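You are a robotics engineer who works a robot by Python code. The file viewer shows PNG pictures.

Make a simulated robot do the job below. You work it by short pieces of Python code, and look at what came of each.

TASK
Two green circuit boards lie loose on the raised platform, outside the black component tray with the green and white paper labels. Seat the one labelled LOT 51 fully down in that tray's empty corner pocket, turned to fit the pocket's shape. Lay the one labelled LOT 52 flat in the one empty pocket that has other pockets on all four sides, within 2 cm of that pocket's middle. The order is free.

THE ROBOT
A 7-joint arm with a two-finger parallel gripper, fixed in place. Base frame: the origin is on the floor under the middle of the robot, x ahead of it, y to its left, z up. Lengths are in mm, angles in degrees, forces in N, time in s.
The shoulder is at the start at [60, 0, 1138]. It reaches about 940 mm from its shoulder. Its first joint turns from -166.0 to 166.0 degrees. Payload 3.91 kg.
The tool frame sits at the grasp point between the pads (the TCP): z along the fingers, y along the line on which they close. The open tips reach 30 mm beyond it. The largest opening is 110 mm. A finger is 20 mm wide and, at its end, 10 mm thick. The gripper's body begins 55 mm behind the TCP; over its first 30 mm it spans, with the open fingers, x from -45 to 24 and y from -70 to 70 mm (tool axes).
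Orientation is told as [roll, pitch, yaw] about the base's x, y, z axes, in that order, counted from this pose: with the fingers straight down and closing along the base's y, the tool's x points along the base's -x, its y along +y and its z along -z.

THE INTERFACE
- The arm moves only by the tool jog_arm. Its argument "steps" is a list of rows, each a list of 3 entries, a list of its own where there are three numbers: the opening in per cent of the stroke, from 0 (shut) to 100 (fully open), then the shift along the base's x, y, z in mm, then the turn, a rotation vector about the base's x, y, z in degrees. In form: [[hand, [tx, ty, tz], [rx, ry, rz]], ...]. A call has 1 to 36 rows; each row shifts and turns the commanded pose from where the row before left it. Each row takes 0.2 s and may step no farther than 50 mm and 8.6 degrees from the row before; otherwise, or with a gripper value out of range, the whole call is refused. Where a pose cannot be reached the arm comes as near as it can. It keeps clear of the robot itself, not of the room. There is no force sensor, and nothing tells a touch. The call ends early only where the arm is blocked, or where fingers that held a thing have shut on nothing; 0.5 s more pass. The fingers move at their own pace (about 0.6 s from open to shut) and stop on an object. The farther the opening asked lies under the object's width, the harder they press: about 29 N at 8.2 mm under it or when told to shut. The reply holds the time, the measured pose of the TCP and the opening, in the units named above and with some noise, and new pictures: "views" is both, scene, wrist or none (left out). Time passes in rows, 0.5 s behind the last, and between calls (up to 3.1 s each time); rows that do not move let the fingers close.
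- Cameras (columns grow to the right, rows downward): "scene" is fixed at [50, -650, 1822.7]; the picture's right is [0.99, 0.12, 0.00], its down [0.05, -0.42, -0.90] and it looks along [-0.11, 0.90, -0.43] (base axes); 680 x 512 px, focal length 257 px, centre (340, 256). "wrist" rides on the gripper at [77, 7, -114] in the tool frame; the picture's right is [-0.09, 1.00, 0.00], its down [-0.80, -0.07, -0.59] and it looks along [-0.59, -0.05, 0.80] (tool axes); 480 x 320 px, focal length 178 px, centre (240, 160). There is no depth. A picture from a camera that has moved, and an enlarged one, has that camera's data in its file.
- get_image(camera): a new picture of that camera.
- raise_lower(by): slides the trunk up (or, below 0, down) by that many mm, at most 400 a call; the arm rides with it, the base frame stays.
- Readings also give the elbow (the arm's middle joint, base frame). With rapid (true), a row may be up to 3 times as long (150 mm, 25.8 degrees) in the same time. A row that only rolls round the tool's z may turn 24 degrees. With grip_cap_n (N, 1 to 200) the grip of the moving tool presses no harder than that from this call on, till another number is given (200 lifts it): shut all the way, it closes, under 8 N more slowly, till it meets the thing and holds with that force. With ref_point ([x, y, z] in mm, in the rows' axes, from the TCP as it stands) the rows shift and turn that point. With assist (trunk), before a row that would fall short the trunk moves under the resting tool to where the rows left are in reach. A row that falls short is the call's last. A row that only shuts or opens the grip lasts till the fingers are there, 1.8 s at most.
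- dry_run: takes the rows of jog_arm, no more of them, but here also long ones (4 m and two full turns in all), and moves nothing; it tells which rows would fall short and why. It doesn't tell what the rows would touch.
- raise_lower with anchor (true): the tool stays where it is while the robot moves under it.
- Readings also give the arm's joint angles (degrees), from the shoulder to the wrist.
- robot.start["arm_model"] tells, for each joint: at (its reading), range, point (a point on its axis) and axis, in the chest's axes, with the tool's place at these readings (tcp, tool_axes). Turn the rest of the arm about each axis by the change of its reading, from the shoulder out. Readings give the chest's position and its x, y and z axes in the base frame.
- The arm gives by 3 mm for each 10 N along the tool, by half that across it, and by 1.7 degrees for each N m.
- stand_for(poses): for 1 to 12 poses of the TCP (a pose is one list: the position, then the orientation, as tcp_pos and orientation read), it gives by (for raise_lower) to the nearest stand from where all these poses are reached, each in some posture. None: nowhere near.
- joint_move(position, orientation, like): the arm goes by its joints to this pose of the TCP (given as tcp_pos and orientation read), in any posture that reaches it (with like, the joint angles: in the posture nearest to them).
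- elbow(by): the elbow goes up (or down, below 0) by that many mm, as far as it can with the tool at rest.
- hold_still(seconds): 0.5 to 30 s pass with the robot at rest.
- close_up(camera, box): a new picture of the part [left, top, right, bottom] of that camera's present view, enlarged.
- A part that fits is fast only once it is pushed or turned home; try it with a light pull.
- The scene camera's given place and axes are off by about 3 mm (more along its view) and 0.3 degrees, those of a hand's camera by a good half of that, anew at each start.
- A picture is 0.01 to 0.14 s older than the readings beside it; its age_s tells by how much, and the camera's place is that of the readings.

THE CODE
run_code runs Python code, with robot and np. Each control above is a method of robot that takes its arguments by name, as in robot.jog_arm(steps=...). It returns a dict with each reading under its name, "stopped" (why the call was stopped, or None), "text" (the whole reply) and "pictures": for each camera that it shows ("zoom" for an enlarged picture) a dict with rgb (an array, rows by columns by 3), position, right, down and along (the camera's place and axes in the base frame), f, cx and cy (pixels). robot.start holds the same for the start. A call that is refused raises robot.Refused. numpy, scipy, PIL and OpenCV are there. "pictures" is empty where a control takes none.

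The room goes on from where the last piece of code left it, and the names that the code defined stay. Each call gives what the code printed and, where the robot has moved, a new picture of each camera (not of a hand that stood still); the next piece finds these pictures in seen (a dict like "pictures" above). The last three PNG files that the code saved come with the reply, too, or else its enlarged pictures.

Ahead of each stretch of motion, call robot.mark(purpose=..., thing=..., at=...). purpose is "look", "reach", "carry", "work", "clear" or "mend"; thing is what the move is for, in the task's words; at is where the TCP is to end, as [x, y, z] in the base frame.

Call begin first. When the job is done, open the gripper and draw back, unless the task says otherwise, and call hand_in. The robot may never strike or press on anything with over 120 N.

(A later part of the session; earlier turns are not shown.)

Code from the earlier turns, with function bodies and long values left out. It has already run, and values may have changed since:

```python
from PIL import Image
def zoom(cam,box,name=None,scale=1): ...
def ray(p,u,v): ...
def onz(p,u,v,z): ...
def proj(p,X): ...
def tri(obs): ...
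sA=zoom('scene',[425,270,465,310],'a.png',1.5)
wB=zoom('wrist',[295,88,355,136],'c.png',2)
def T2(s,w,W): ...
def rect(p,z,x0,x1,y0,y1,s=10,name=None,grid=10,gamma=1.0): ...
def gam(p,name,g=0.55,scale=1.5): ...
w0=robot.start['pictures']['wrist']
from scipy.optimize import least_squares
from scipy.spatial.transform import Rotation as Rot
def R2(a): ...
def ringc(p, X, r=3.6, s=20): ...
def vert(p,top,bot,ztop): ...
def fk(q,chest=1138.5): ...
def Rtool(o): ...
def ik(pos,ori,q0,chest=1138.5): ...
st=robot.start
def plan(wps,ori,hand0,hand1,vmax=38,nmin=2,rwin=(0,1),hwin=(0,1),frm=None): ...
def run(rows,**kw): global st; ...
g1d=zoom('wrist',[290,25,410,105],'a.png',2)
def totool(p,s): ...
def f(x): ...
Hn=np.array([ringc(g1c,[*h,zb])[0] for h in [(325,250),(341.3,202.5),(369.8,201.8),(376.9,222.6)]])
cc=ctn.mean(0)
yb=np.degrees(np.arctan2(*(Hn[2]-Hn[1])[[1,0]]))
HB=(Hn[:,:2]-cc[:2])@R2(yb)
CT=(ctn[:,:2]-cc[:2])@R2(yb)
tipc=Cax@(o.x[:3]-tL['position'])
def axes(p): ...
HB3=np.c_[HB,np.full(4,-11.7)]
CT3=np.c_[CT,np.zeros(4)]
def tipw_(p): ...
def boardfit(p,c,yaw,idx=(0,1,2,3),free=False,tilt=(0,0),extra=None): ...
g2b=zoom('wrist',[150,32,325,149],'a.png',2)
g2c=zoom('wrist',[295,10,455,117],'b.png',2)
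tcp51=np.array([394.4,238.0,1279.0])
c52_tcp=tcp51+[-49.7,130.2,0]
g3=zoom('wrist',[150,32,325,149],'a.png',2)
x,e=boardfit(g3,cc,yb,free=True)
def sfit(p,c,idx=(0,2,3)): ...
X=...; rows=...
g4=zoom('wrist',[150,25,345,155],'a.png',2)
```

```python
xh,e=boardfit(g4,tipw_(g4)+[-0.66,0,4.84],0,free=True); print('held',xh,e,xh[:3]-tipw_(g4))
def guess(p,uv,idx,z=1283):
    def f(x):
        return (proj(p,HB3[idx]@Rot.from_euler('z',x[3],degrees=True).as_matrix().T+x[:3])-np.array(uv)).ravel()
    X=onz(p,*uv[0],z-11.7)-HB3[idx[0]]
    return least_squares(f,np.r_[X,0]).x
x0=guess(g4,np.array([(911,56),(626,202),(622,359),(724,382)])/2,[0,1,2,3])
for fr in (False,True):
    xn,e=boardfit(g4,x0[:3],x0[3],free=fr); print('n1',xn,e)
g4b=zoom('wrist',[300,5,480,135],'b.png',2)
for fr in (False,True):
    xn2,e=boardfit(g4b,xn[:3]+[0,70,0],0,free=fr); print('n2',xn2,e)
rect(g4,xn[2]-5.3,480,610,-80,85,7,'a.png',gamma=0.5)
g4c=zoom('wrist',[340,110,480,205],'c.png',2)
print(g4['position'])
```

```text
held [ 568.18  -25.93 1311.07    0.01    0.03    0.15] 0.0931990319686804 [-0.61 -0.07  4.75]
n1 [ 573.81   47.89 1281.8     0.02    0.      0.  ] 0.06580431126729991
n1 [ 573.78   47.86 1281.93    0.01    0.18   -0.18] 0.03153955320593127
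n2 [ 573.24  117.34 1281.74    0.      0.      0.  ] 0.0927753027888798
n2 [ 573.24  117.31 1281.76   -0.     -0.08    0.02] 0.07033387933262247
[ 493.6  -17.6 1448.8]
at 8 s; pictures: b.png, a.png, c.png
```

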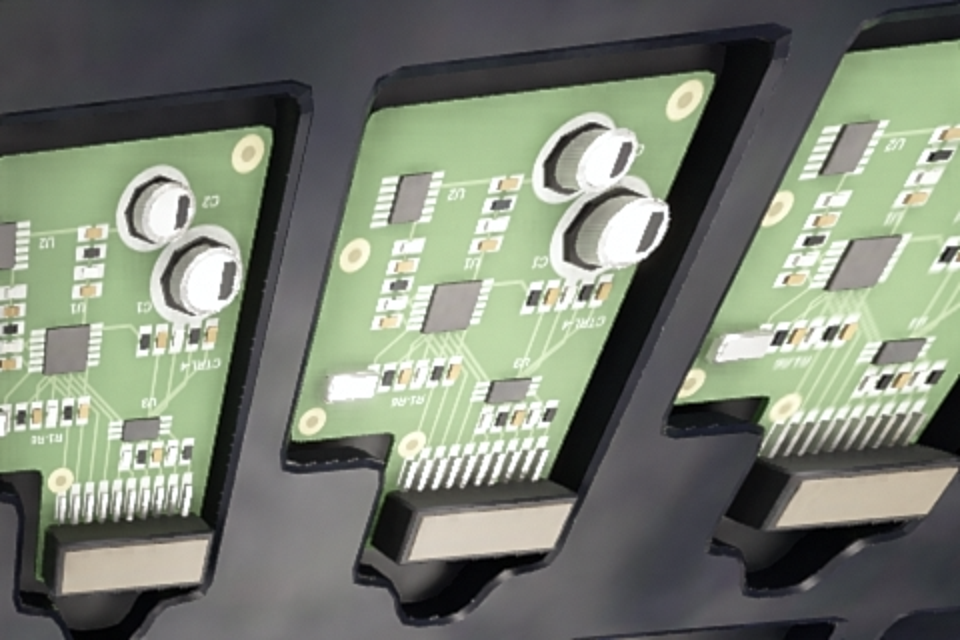

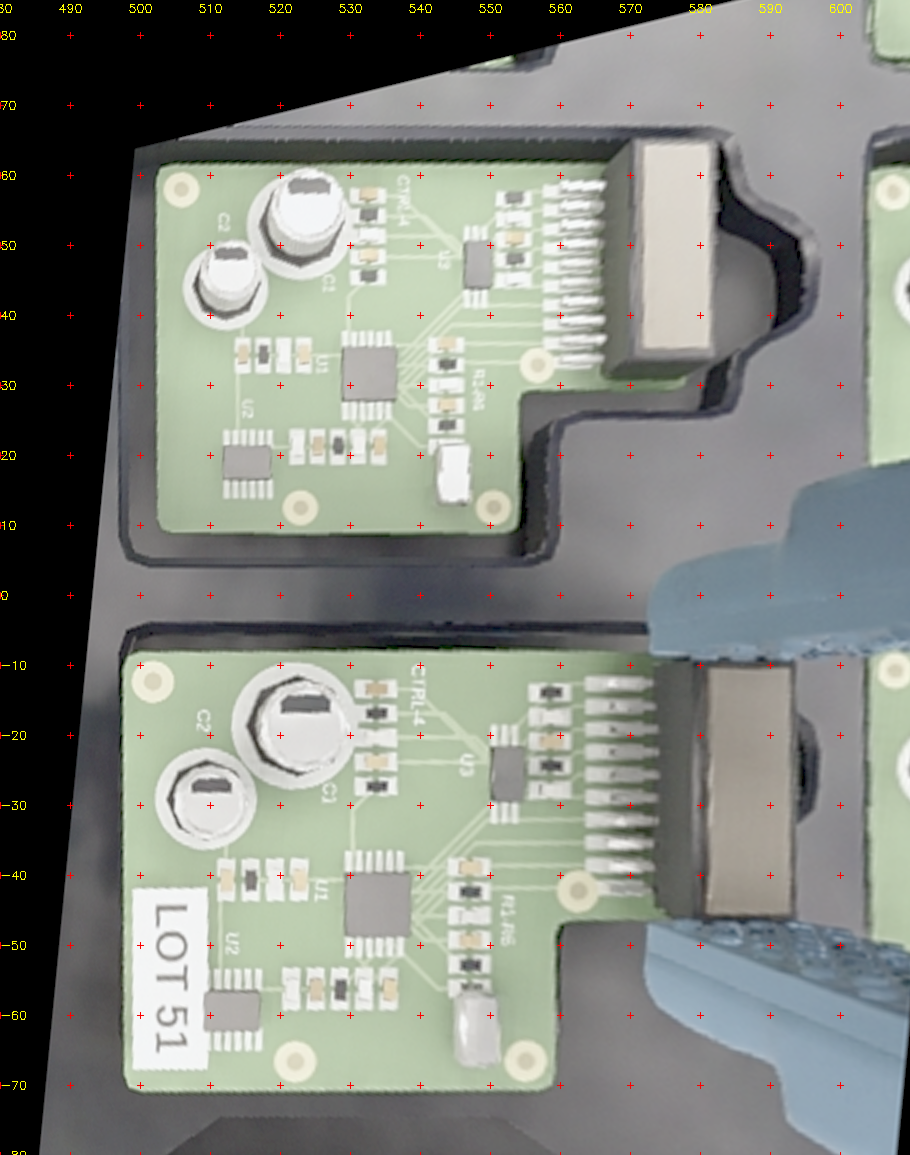

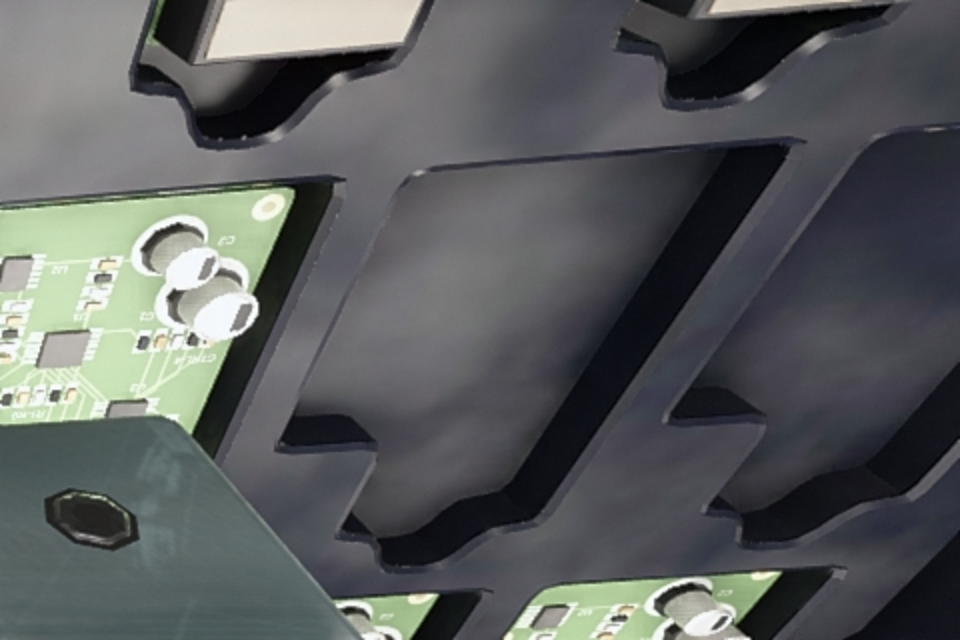

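```python
rect(g4c,xn[2]-5.3,590,720,130,225,7,'c.png',gamma=0.5)
tcp4=np.array(st['tcp_pos']); off4=tcp4-xh[:3]
p=tcp4
rows,X=plan([p+[4.3,1.3,-11],p+[4.6,1.4,-18],p+[4.6,1.4,-28.8]],None,0,0,vmax=8)
robot.mark(purpose='carry',thing='circuit board LOT 51',at=[float(a) for a in X[-1]])
run(rows)
g5=zoom('wrist',[150,15,375,165],'a.png',2)
xh5,e=boardfit(g5,tipw_(g5)+[-0.66,0,4.84],0,free=True); print('held',xh5,e,xh5[:3]-tipw_(g5))
xn5,e=boardfit(g5,xn[:3],0,free=True); print('n1',xn5,e)
s5=zoom('scene',[485,300,565,360],'b.png',1.5)
```

```text
t: 9.1
tcp_pos: [574.5, -22.9, 1304.2]
orientation: [0.2, -0.1, -0.4]
width: 30.1
joint angles: [5.1, 19.6, 3.6, 72.4, -1.1, 88.0, -1.3]
elbow: [222.6, -14.9, 1481.1]
joints allow a turn about the tool's z of: [180.0, -180.0]
trunk travel left (down, up): [-583.0, 27.0]
chest position: [-0.1, -0.1, 1138.6]
chest axes: [[1.0, 0.0, 0.0001], [0.0, 1.0, -0.0001], [-0.0001, 0.0001, 1.0]]
held [ 570.93  -23.67 1281.1    -0.      0.06    0.08] 0.13444147471057022 [-0.55 -0.13  4.58]
n1 [ 573.18   47.62 1280.81   -0.      0.1    -0.16] 0.05901781044428844
at 9 s; pictures: scene, wrist, c.png, a.png, b.png
```

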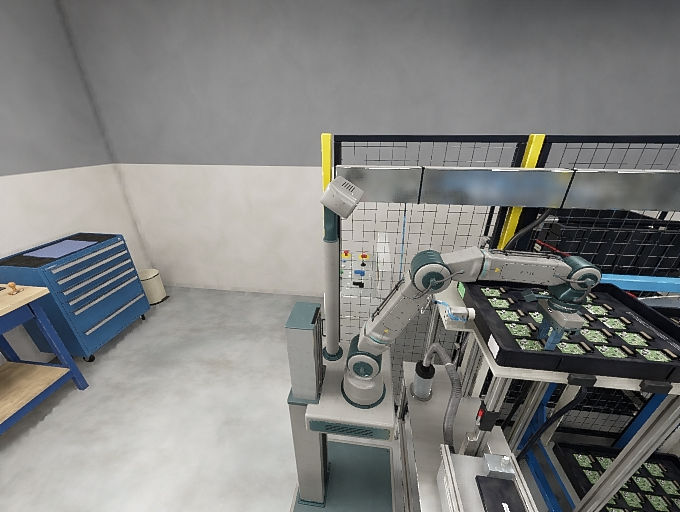

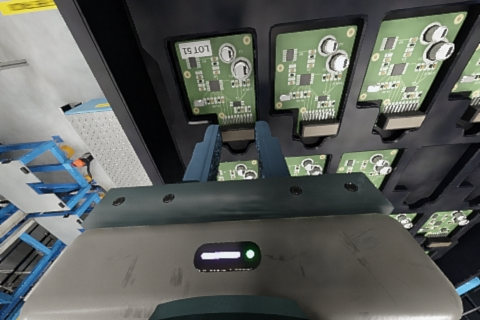

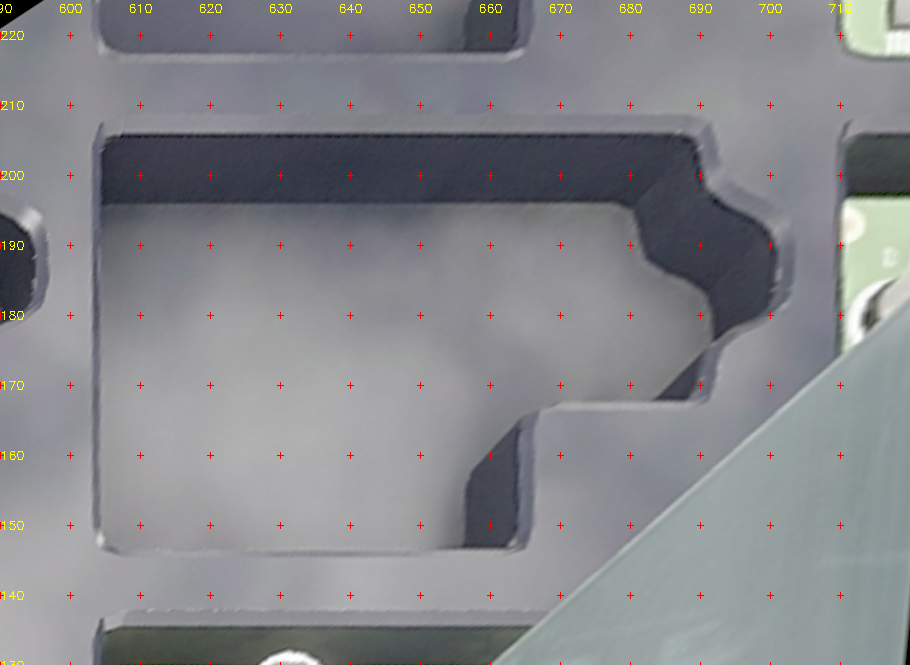

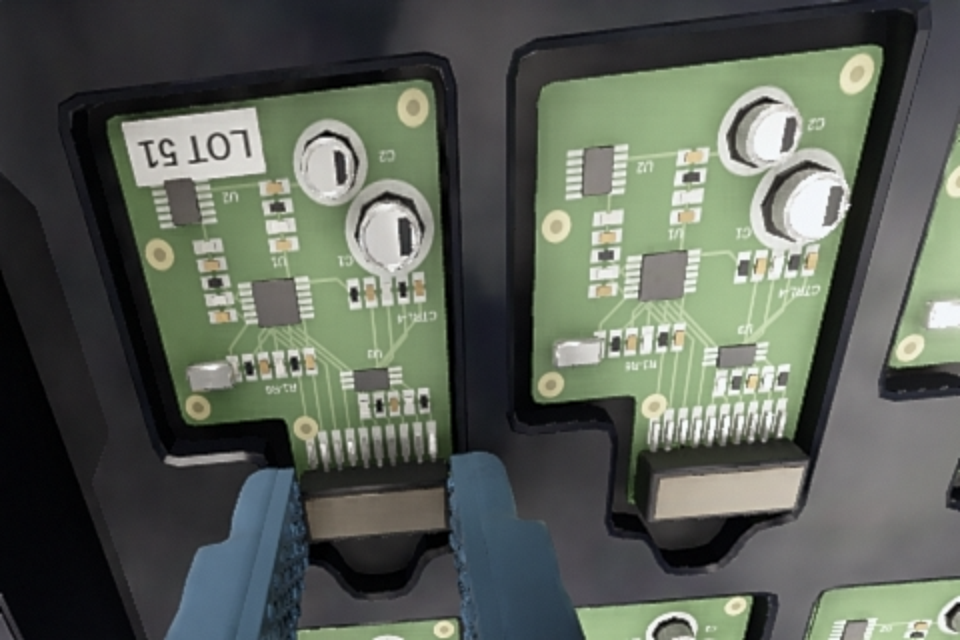

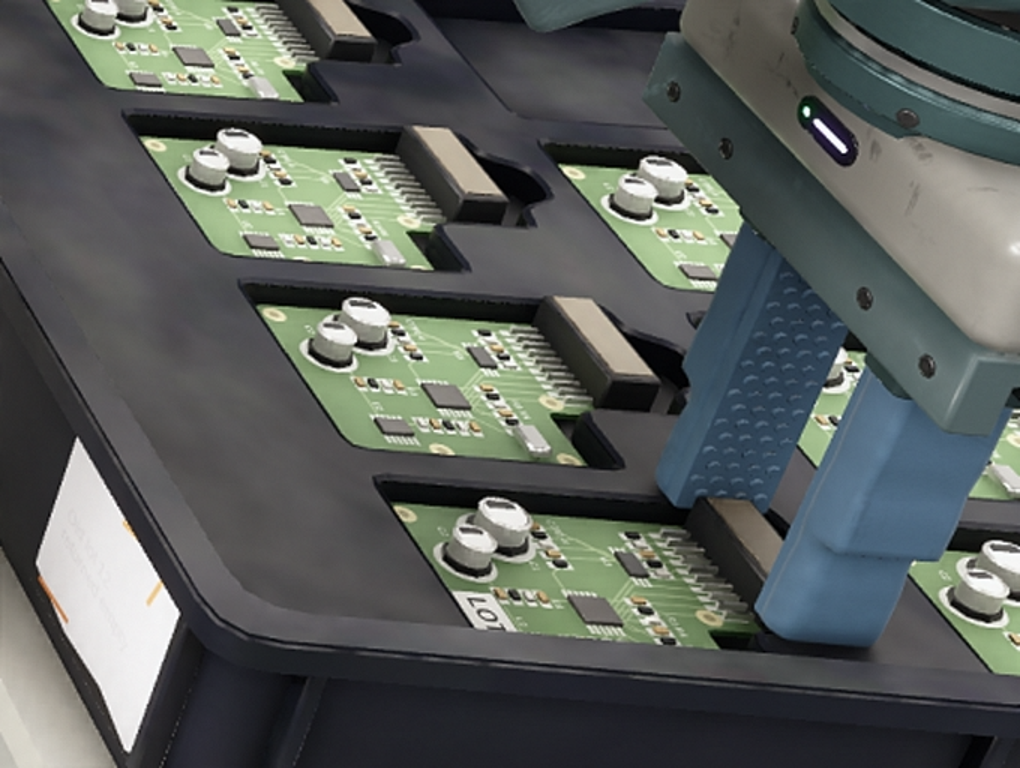

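```python
robot.mark(purpose='carry',thing='circuit board LOT 51',at=[575,-23.5,1303.5])
run([[0,[0.8,-0.6,-0.6],[0,0,0]],[0,[0,0,0],[0,0,0]],[40,[0,0,0],[0,0,0]]])
g6=zoom('wrist',[150,15,375,165],'a.png',2)
xh6,e=boardfit(g6,xh5[:3],0,free=True); print('51',xh6,e,xh6[:3]-tipw_(g6))
xn6,e=boardfit(g6,xn[:3],0,free=True); print('n1',xn6,e)
# fence and cable clearances for the next reach
sF=zoom('scene',[330,120,600,330],'b.png',1.5)
print(c52_tcp)
```

```text
t: 9.9
tcp_pos: [574.4, -23.0, 1304.2]
orientation: [0.1, -0.1, -0.4]
width: 43.5
joint angles: [5.1, 19.6, 3.6, 72.4, -1.2, 87.9, -1.3]
elbow: [222.6, -14.9, 1481.1]
joints allow a turn about the tool's z of: [180.0, -180.0]
trunk travel left (down, up): [-583.0, 27.0]
chest position: [-0.2, 0.1, 1138.5]
chest axes: [[1.0, 0.0002, 0.0002], [-0.0002, 1.0, -0.0003], [-0.0002, 0.0003, 1.0]]
51 [ 570.91  -23.62 1280.64    0.02   -0.39   -0.04] 0.11590659246485302 [-0.5   0.16  4.14]
n1 [ 573.22   47.55 1280.62   -0.06   -0.2     0.04] 0.10430323883446135
[ 344.7  368.2 1279. ]
at 10 s; pictures: scene, wrist, a.png, b.png
```

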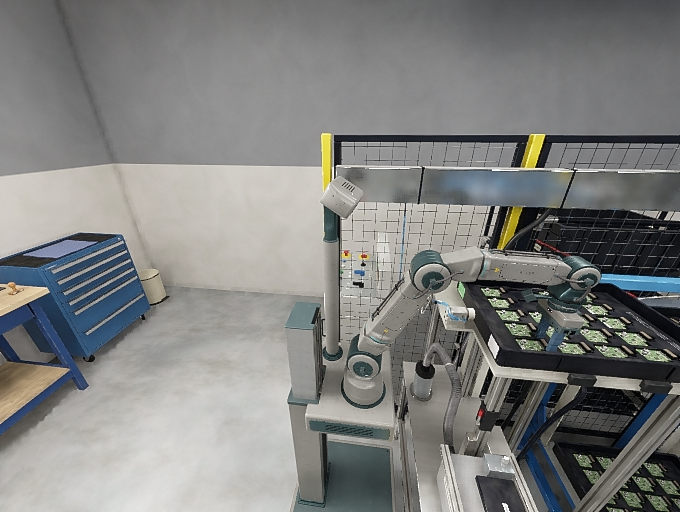

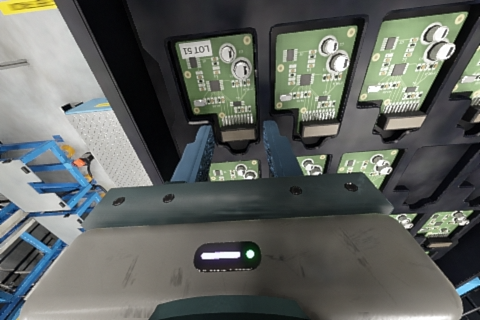

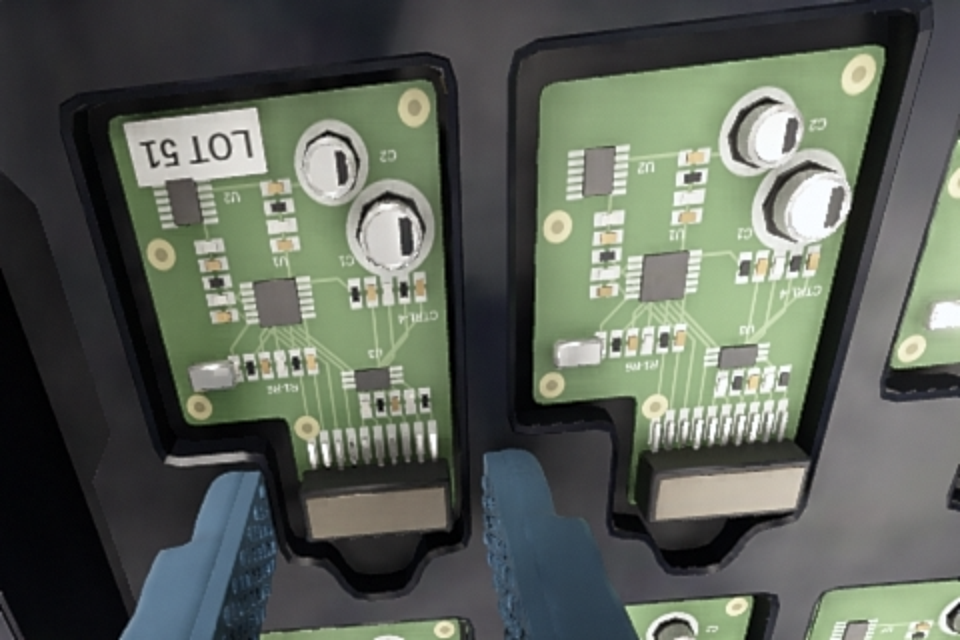

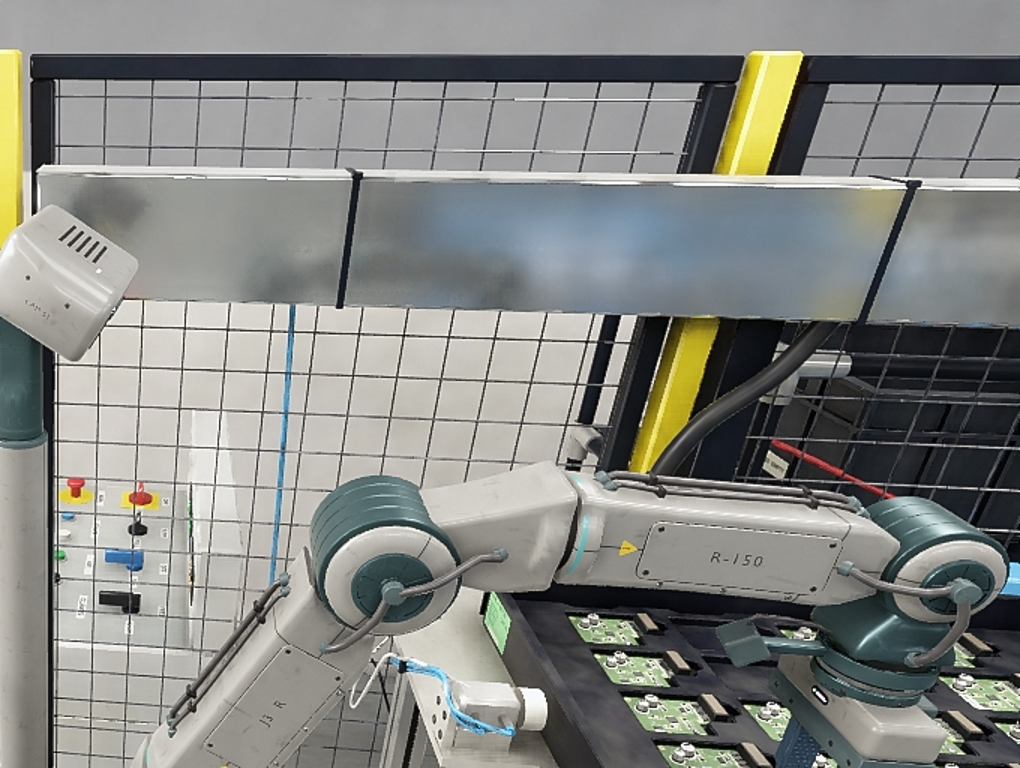

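```python
def shifted(p,d):
    q=dict(p); q['position']=np.array(p['position'])+d; return q
# align each old picture on board 52's holes
ref=np.array([343.4,367.6,1256.9]); Rb=Rot.from_euler('z',89.8,degrees=True).as_matrix(); H52=HB3@Rb.T+ref
def align(p,uv):
    X=onz(p,*uv,H52[3][2]); return shifted(p,H52[3]-X)
sAa=align(shifted(sA,[0,0,-2.3]),(363/1.5,222/1.5)); g1a=align(g1d,(561/2,354/2)); wBa=align(wB,(560/2,329/2))
rowsim=[]
for z in (1250,1256,1262):
    rowsim.append(np.hstack([rect(p,z,335,405,350,400,6) for p in (sAa,g1a,wBa)]))
Image.fromarray(np.vstack(rowsim)).save('a.png')
def ony(p,u,v,y):
    o_,d=ray(p,u,v); return o_+d*(y-o_[1])/d[1]
for y in (450,480,510,540,570): print(y,ony(sF,500/1.5,173/1.5,y),ony(sF,500/1.5,182/1.5,y),ony(sF,500/1.5,311/1.5,y))
rect(w0,0,0,900,300,900,1,'b.png',grid=100)
```

```text
450 [ 394.31  450.   1707.82] [ 396.09  450.   1698.72] [ 423.02  450.   1560.36]
480 [ 403.71  480.   1704.69] [ 405.53  480.   1695.33] [ 433.2   480.   1553.21]
510 [ 413.1   510.   1701.56] [ 414.97  510.   1691.95] [ 443.37  510.   1546.05]
540 [ 422.49  540.   1698.42] [ 424.4   540.   1688.57] [ 453.54  540.   1538.9 ]
570 [ 431.88  570.   1695.29] [ 433.84  570.   1685.19] [ 463.72  570.   1531.75]
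at 10 s; pictures: a.png, b.png
```

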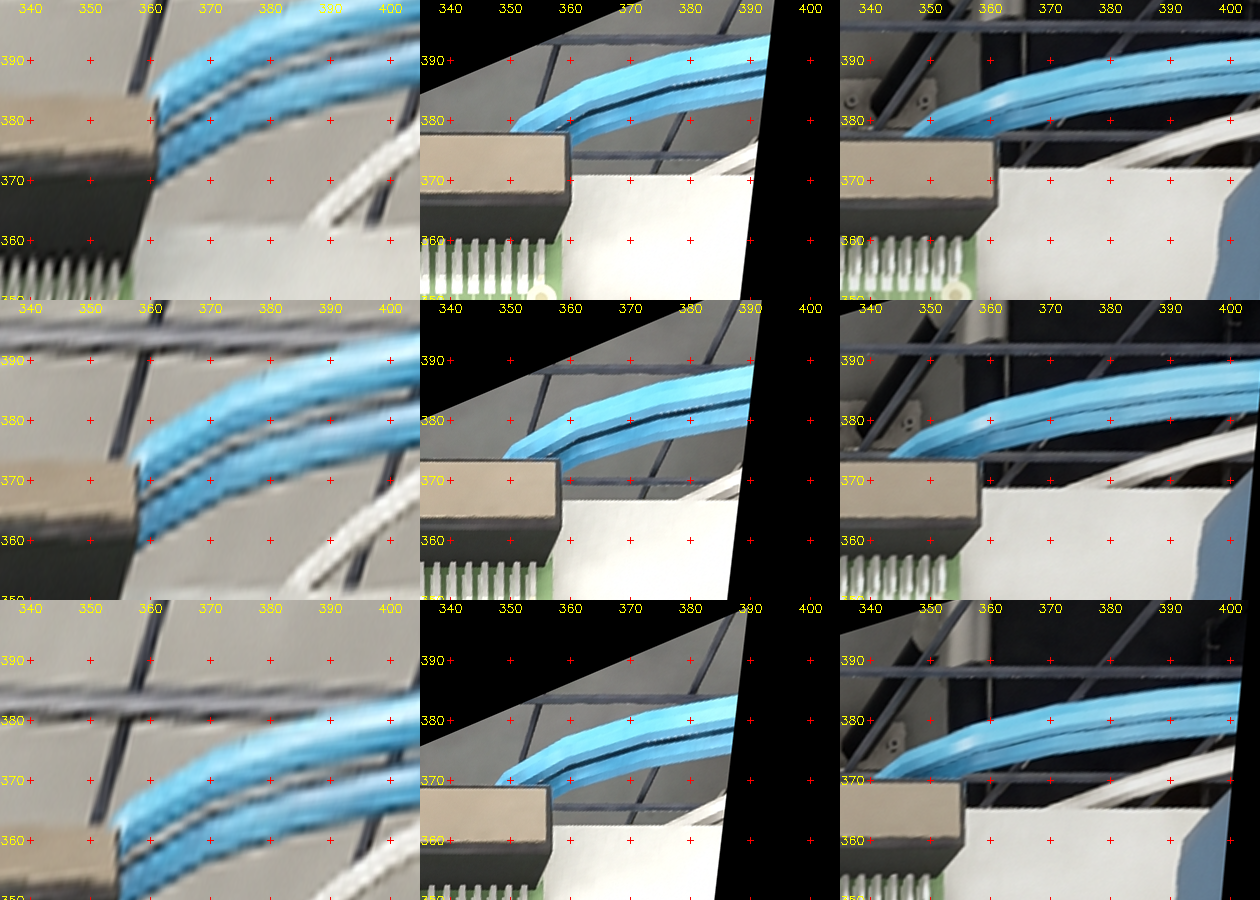

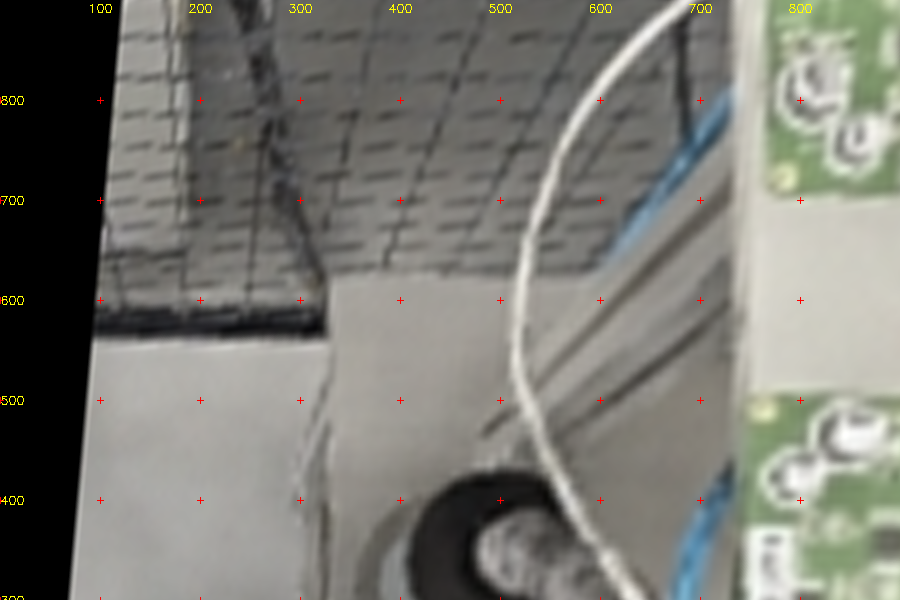

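```python
for ln in (-4,-5,-6,-7,-8):
    ps=[[676,188,1330,0,ln,0],[676,188,1303,0,ln,0],[344.7,362,1279,0,ln,90]]
    print(ln,robot.stand_for(poses=ps)['text'],[ (ik(np.array(p[:3]),p[3:],np.array(st['joint angles']),1163.5)[0].round(0)) for p in ps[:2]])
```

```text
-4 by: None [array([-17.,  49.,   3.,  21.,  -3., 106.,  17.]), array([-16.,  44.,   3.,  36.,  -4.,  96.,  18.])]
-5 by: None [array([-17.,  47.,   3.,  26.,  -4., 102.,  18.]), array([-16.,  43.,   4.,  38.,  -4.,  94.,  18.])]
-6 by: None [array([-17.,  45.,   3.,  29.,  -4., 100.,  18.]), array([-16.,  42.,   4.,  40.,  -4.,  92.,  18.])]
-7 by: None [array([-17.,  44.,   3.,  32.,  -4.,  97.,  18.]), array([-16.,  41.,   4.,  42.,  -5.,  90.,  19.])]
-8 by: None [array([-17.,  42.,   3.,  35.,  -5.,  95.,  18.]), array([-16.,  40.,   4.,  44.,  -5.,  89.,  19.])]
at 10 s; pictures: scene, wrist
```

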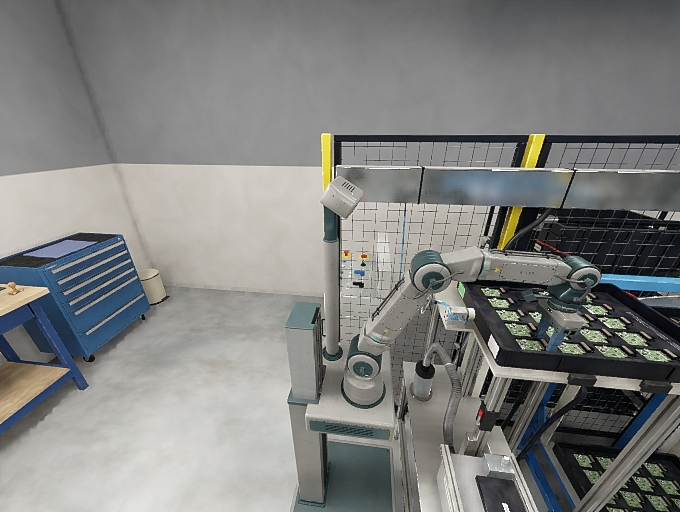

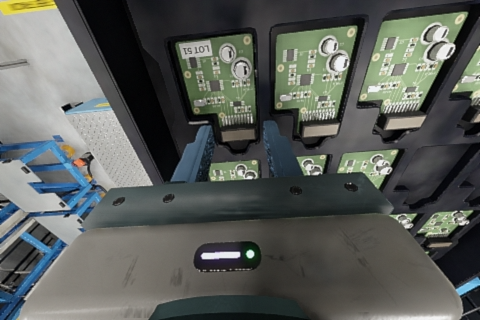

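```python
def longrows(ps,dz=0):
    p=np.array(st['tcp_pos']); o_=st['orientation']; rows=[]
    for q in ps:
        t=np.array(q[:3],float)+[0,0,dz]
        rv=np.degrees(Rot.from_matrix(Rtool(q[3:])@Rtool(o_).T).as_rotvec())
        rows.append([40,[float(a) for a in t-p],[float(a) for a in rv]]); p=t; o_=q[3:]
    return rows
for ln,dz in ((-5,-25),(-6,-25),(-8,-25),(-8,0),(-10,0)):
    ps=[[540,20,1365,0,0,0],[345,330,1345,0,ln,90],[344.7,362,1279,0,ln,90],[350,335,1355,0,ln,90],[560,230,1360,0,ln,15],[676,188,1330,0,ln,0],[676,188,1303,0,ln,0]]
    print(ln,dz,robot.dry_run(steps=longrows(ps,dz))['text'])
```

```text
-5 -25 every row is in reach
-6 -25 every row is in reach
-8 -25 every row is in reach
-8 0 every row is in reach
-10 0 every row is in reach
at 10 s; pictures: scene, wrist
```

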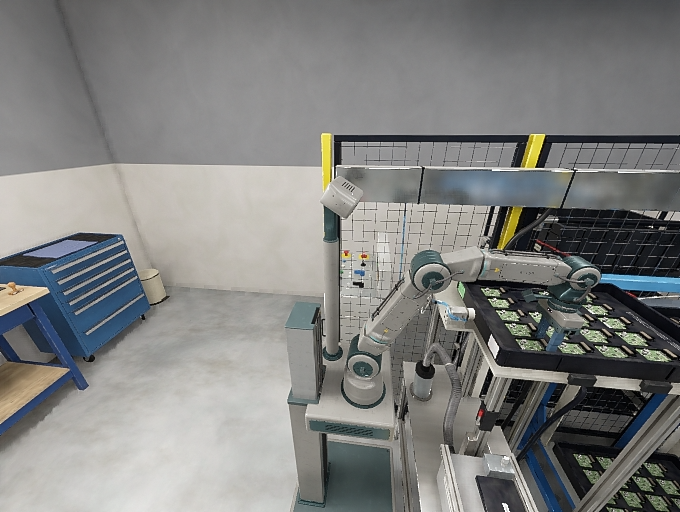

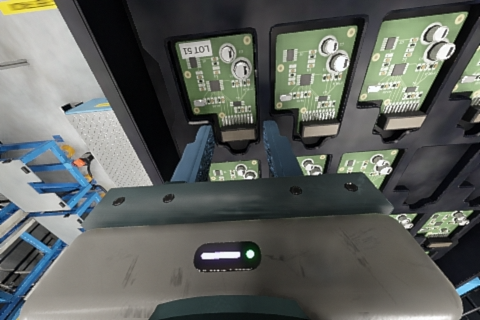

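```python
robot.mark(purpose='clear',thing='circuit board LOT 51',at=[574.5,-23,1329])
st=robot.raise_lower(by=25); print(st['text'])
rows,X=plan([[560,-2,1352],[460,170,1360],[375,305,1346],[350,348,1328],[344.7,360,1306]],[0,-6,89.8],40,40,vmax=42,rwin=(0.04,0.88))
print(X); d=robot.dry_run(steps=rows)['text']; print(d)
if 'every row' in d:
    robot.mark(purpose='reach',thing='circuit board LOT 52',at=[344.7,362,1279])
    run(rows)
    g7=zoom('wrist',[150,32,325,160],'a.png',2)
    s7=zoom('scene',[415,250,475,295],'b.png',1.5)
```

```text
t: 10.9
tcp_pos: [574.7, -24.2, 1327.4]
orientation: [0.1, 0.0, -0.4]
width: 44.2
joint angles: [5.7, 19.7, 4.4, 72.6, -1.4, 87.8, -1.1]
elbow: [225.1, -13.4, 1508.5]
trunk travel left (down, up): [-608.0, 2.0]
chest position: [-0.9, 0.4, 1162.5]
chest axes: [[1.0, -0.0002, 0.0], [0.0002, 1.0, -0.0001], [0.0, 0.0001, 1.0]]
[[ 574.7   -24.2  1327.4 ]
 [ 570.97  -18.7  1335.46]
 [ 561.54   -4.42 1351.3 ]
 [ 546.15   20.57 1354.59]
 [ 529.68   48.78 1356.79]
 [ 512.45   79.06 1358.34]
 [ 494.75  110.34 1359.33]
 [ 476.89  141.48 1359.85]
 [ 459.15  171.4  1360.  ]
 [ 441.14  200.42 1359.18]
 [ 422.68  229.32 1356.99]
 [ 404.24  258.05 1353.63]
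 [ 386.28  286.53 1349.29]
 [ 368.88  315.13 1343.67]
 [ 352.28  343.51 1331.48]
 [ 346.19  356.2  1315.6 ]
 [ 344.7   360.   1306.  ]]
every row is in reach
t: 14.5
tcp_pos: [342.2, 361.9, 1306.7]
orientation: [0.2, -5.9, 89.6]
width: 44.2
joint angles: [-22.1, 9.4, 32.4, 91.8, -1.5, 75.5, -35.3]
elbow: [139.3, 50.7, 1532.1]
joints allow a turn about the tool's z of: [210.0, -140.0]
trunk travel left (down, up): [-608.0, 2.0]
chest position: [-0.8, 0.6, 1162.5]
chest axes: [[1.0, 0.0, -0.0001], [0.0, 1.0, -0.0003], [0.0001, 0.0003, 1.0]]
at 14 s; pictures: scene, wrist, a.png, b.png
```

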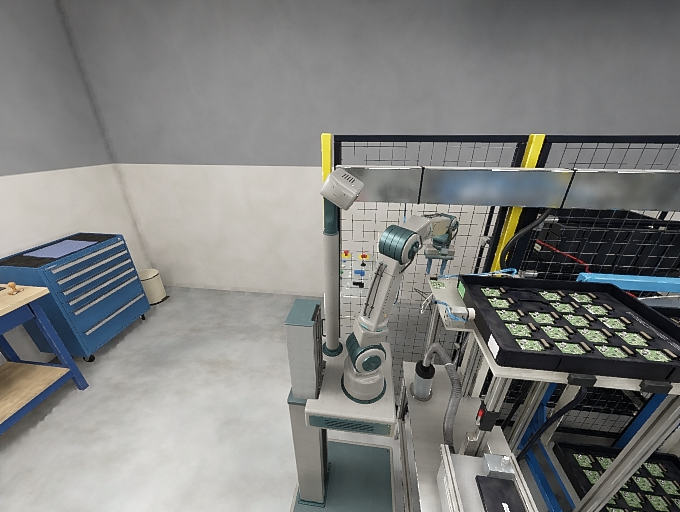

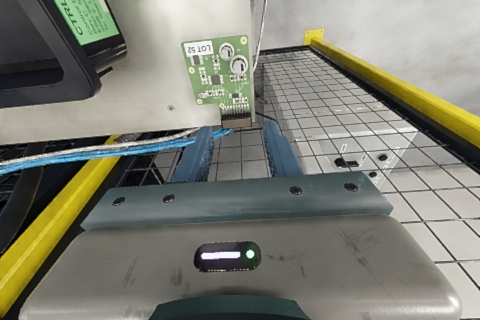

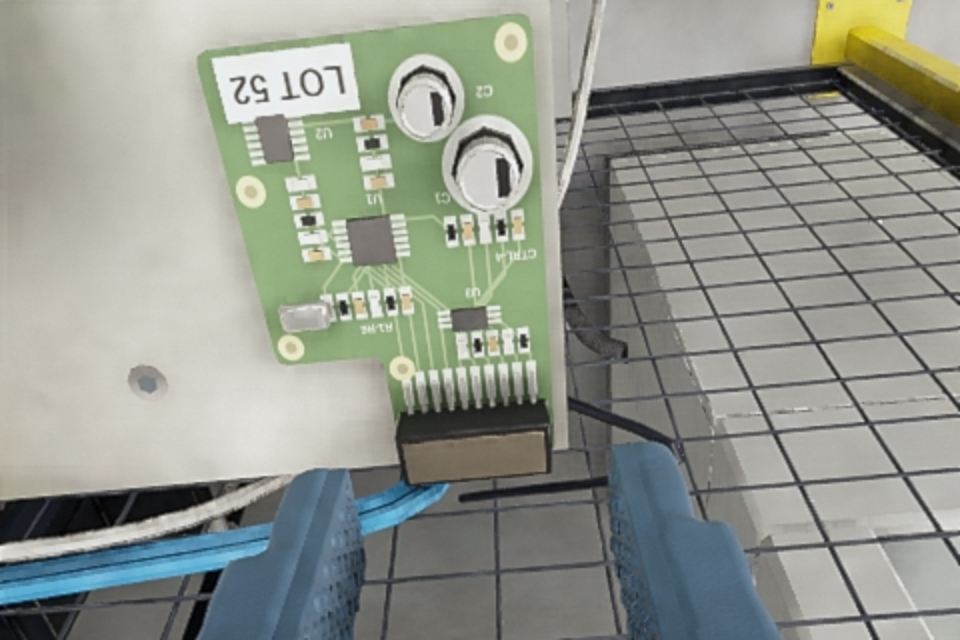

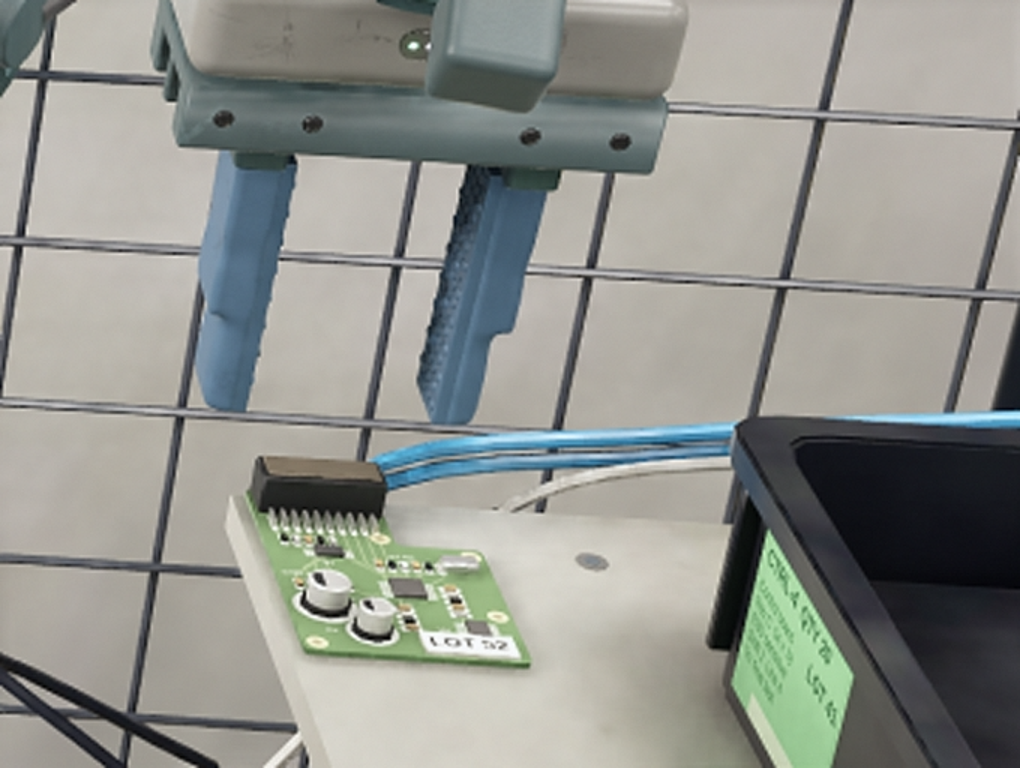

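```python
uv=np.array([(510,42),(251,191),(291,347),(402,368)])/2
x0=least_squares(lambda x:(proj(g7,HB3@Rot.from_euler('z',x[3],degrees=True).as_matrix().T+x[:3])-uv).ravel(),[343,367,1257,90]).x
for fr in (False,True):
    x7,e=boardfit(g7,x0[:3],x0[3],free=fr); print(x7,e,x7[:3]-tipw_(g7))
rect(g7,x7[2]-5,310,400,345,400,10,'a.png')
```

```text
[ 345.2   367.4  1256.03   89.88    0.      0.  ] 0.09569388223246733 [  1.98   3.57 -23.24]
[ 345.18  367.42 1255.93   89.86   -0.17   -0.01] 0.08451499152658926 [  1.96   3.58 -23.34]
at 14 s; pictures: a.png
```

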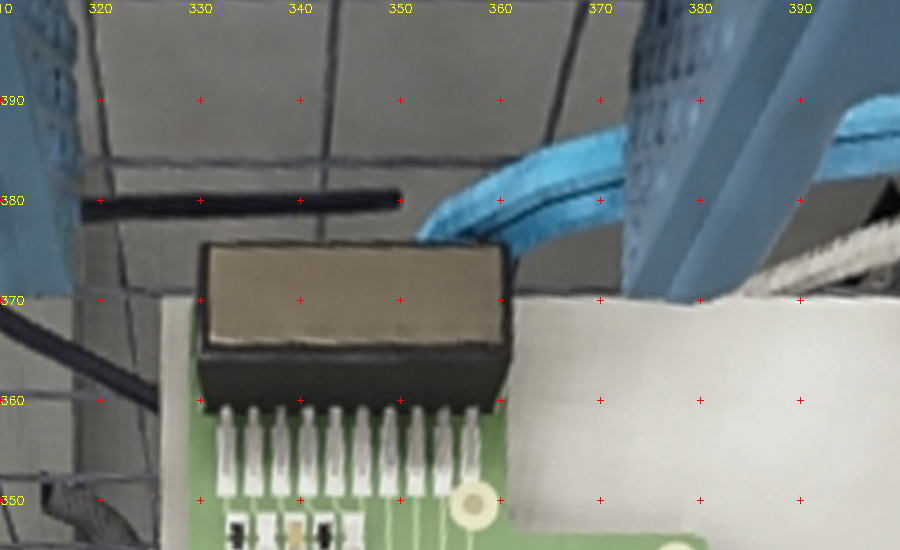

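```python
p=np.array(st['tcp_pos'])
rows,X=plan([p+[1.8,0.9,-14],p+[2.0,1.0,-28.4]],None,40,40,vmax=12)
robot.mark(purpose='reach',thing='circuit board LOT 52',at=[float(a) for a in X[-1]])
run(rows)
g8=zoom('wrist',[150,20,335,160],'a.png',2)
x8,e=boardfit(g8,x7[:3],x7[3],free=True); d8=x8[:3]-tipw_(g8); print(x8,e,d8)
if abs(d8[0])<1.6 and 4.3<d8[2]<6.2 and 0<d8[1]<4.5:
    run([[0,[0,0,0],[0,0,0]]])
    g9=zoom('wrist',[150,20,335,160],'a.png',2)
    x9,e=boardfit(g9,x8[:3],x8[3],free=True); d9=x9[:3]-tipw_(g9); print(x9,e,d9)
s9=zoom('scene',[420,260,460,290],'b.png',1.5)
```

```text
t: 15.5
tcp_pos: [345.3, 359.8, 1277.6]
orientation: [0.3, -5.9, 89.5]
width: 44.2
joint angles: [-22.0, 10.3, 32.2, 95.5, -1.8, 71.1, -35.5]
elbow: [148.0, 55.5, 1532.4]
joints allow a turn about the tool's z of: [210.0, -140.0]
trunk travel left (down, up): [-608.0, 2.0]
chest position: [-0.8, 0.5, 1162.5]
chest axes: [[1.0, 0.0, -0.0001], [0.0, 1.0, -0.0002], [0.0001, 0.0002, 1.0]]
[ 345.08  367.26 1256.45   89.86   -0.25    0.16] 0.05497601622835191 [-1.17  3.68  5.33]
t: 16.9
tcp_pos: [345.5, 359.5, 1277.3]
orientation: [0.3, -5.9, 89.9]
width: 30.3
joint angles: [-22.0, 10.3, 32.2, 95.5, -1.9, 71.2, -36.0]
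elbow: [147.1, 56.3, 1535.6]
joints allow a turn about the tool's z of: [210.0, -140.0]
trunk travel left (down, up): [-608.0, 2.0]
chest position: [-0.9, 0.5, 1162.5]
chest axes: [[1.0, 0.0, 0.0], [0.0, 1.0, -0.0002], [0.0, 0.0002, 1.0]]
[ 347.27  365.5  1255.89   89.19   -0.46    0.13] 0.07545589210079129 [0.03 3.33 5.61]
at 17 s; pictures: scene, wrist, a.png, b.png
```

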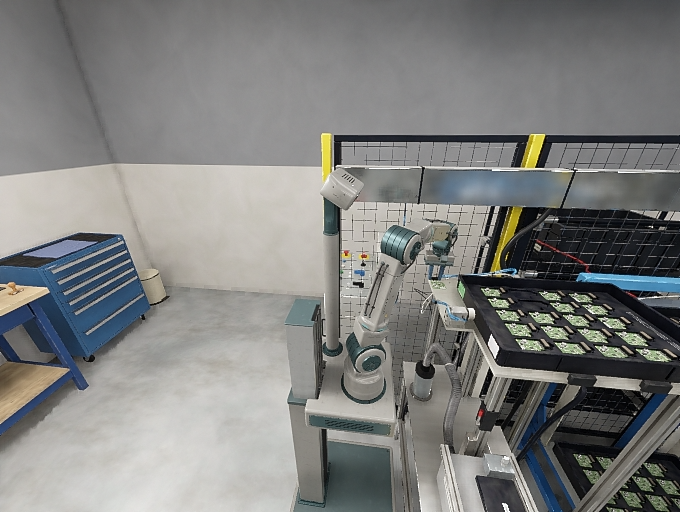

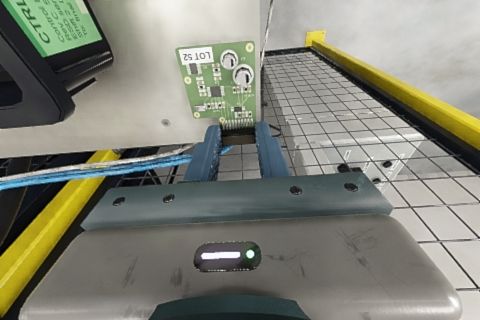

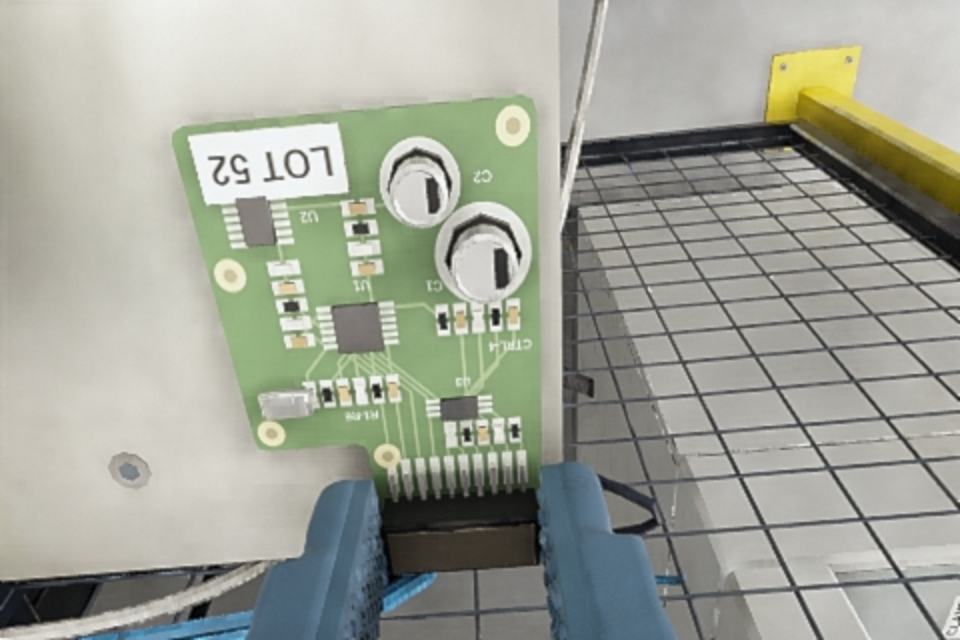

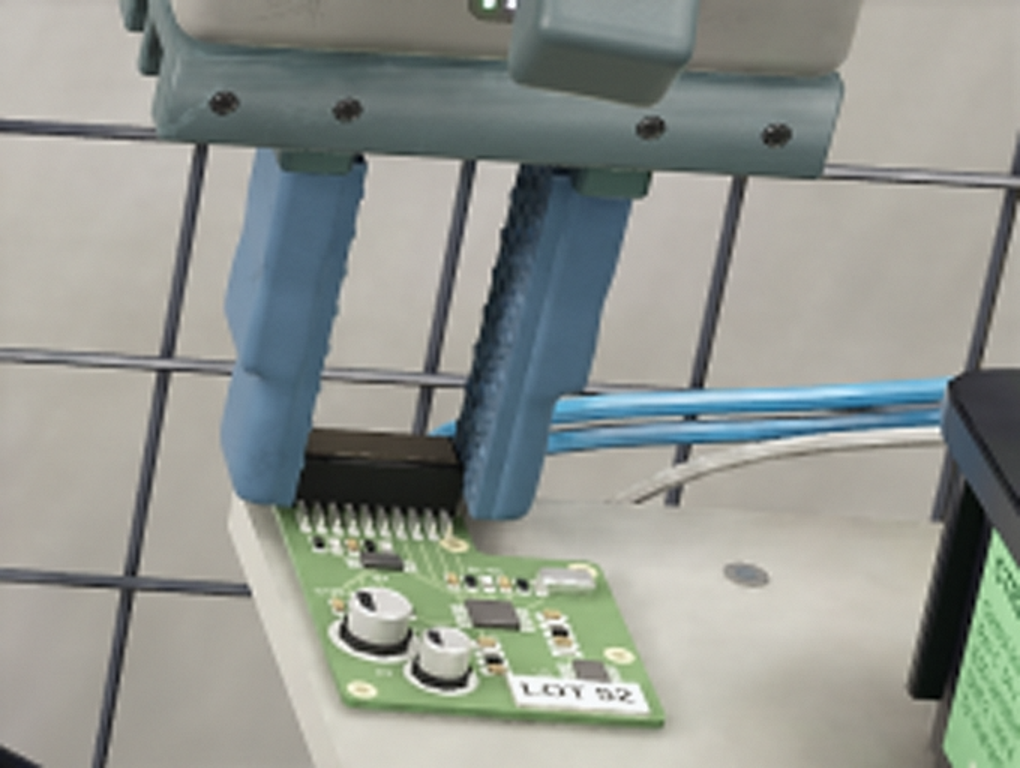

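```python
rows,X=plan([[346,355,1312],[362,332,1354],[470,275,1360],[600,217,1350],[655,195,1340],[675,188,1327]],[0,-6,0.5],0,0,vmax=32,rwin=(0.15,0.9))
print(X); d=robot.dry_run(steps=rows)['text']; print(d)
if 'every row' in d:
    robot.mark(purpose='carry',thing='circuit board LOT 52',at=[675,188,1304])
    run(rows)
    g10=zoom('wrist',[70,10,340,190],'a.png',2)
    s10=zoom('scene',[495,275,575,335],'b.png',1.5)
```

```text
[[ 345.5   359.5  1277.3 ]
 [ 345.53  359.2  1285.31]
 [ 345.79  356.66 1303.84]
 [ 349.21  348.48 1331.2 ]
 [ 360.    334.18 1352.99]
 [ 375.38  321.35 1356.14]
 [ 398.38  308.34 1358.05]
 [ 425.61  295.37 1359.27]
 [ 453.51  282.73 1359.89]
 [ 478.93  270.7  1359.93]
 [ 503.66  259.09 1359.06]
 [ 528.57  247.79 1357.38]
 [ 553.58  236.78 1355.09]
 [ 578.63  226.01 1352.42]
 [ 603.66  215.47 1349.58]
 [ 629.19  204.99 1346.05]
 [ 653.81  195.44 1340.37]
 [ 669.03  190.01 1331.8 ]
 [ 675.    188.   1327.  ]]
every row is in reach
t: 21.0
tcp_pos: [675.8, 189.4, 1326.8]
orientation: [-0.2, -6.2, 0.5]
width: 30.3
joint angles: [-15.2, 45.0, 8.8, 30.5, -8.7, 99.0, 18.8]
elbow: [343.2, 81.8, 1405.0]
joints allow a turn about the tool's z of: [160.0, -200.0]
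trunk travel left (down, up): [-608.0, 2.0]
chest position: [-1.0, 0.4, 1162.5]
chest axes: [[1.0, 0.0, 0.0001], [0.0, 1.0, -0.0001], [-0.0001, 0.0001, 1.0]]
at 21 s; pictures: scene, wrist, a.png, b.png
```

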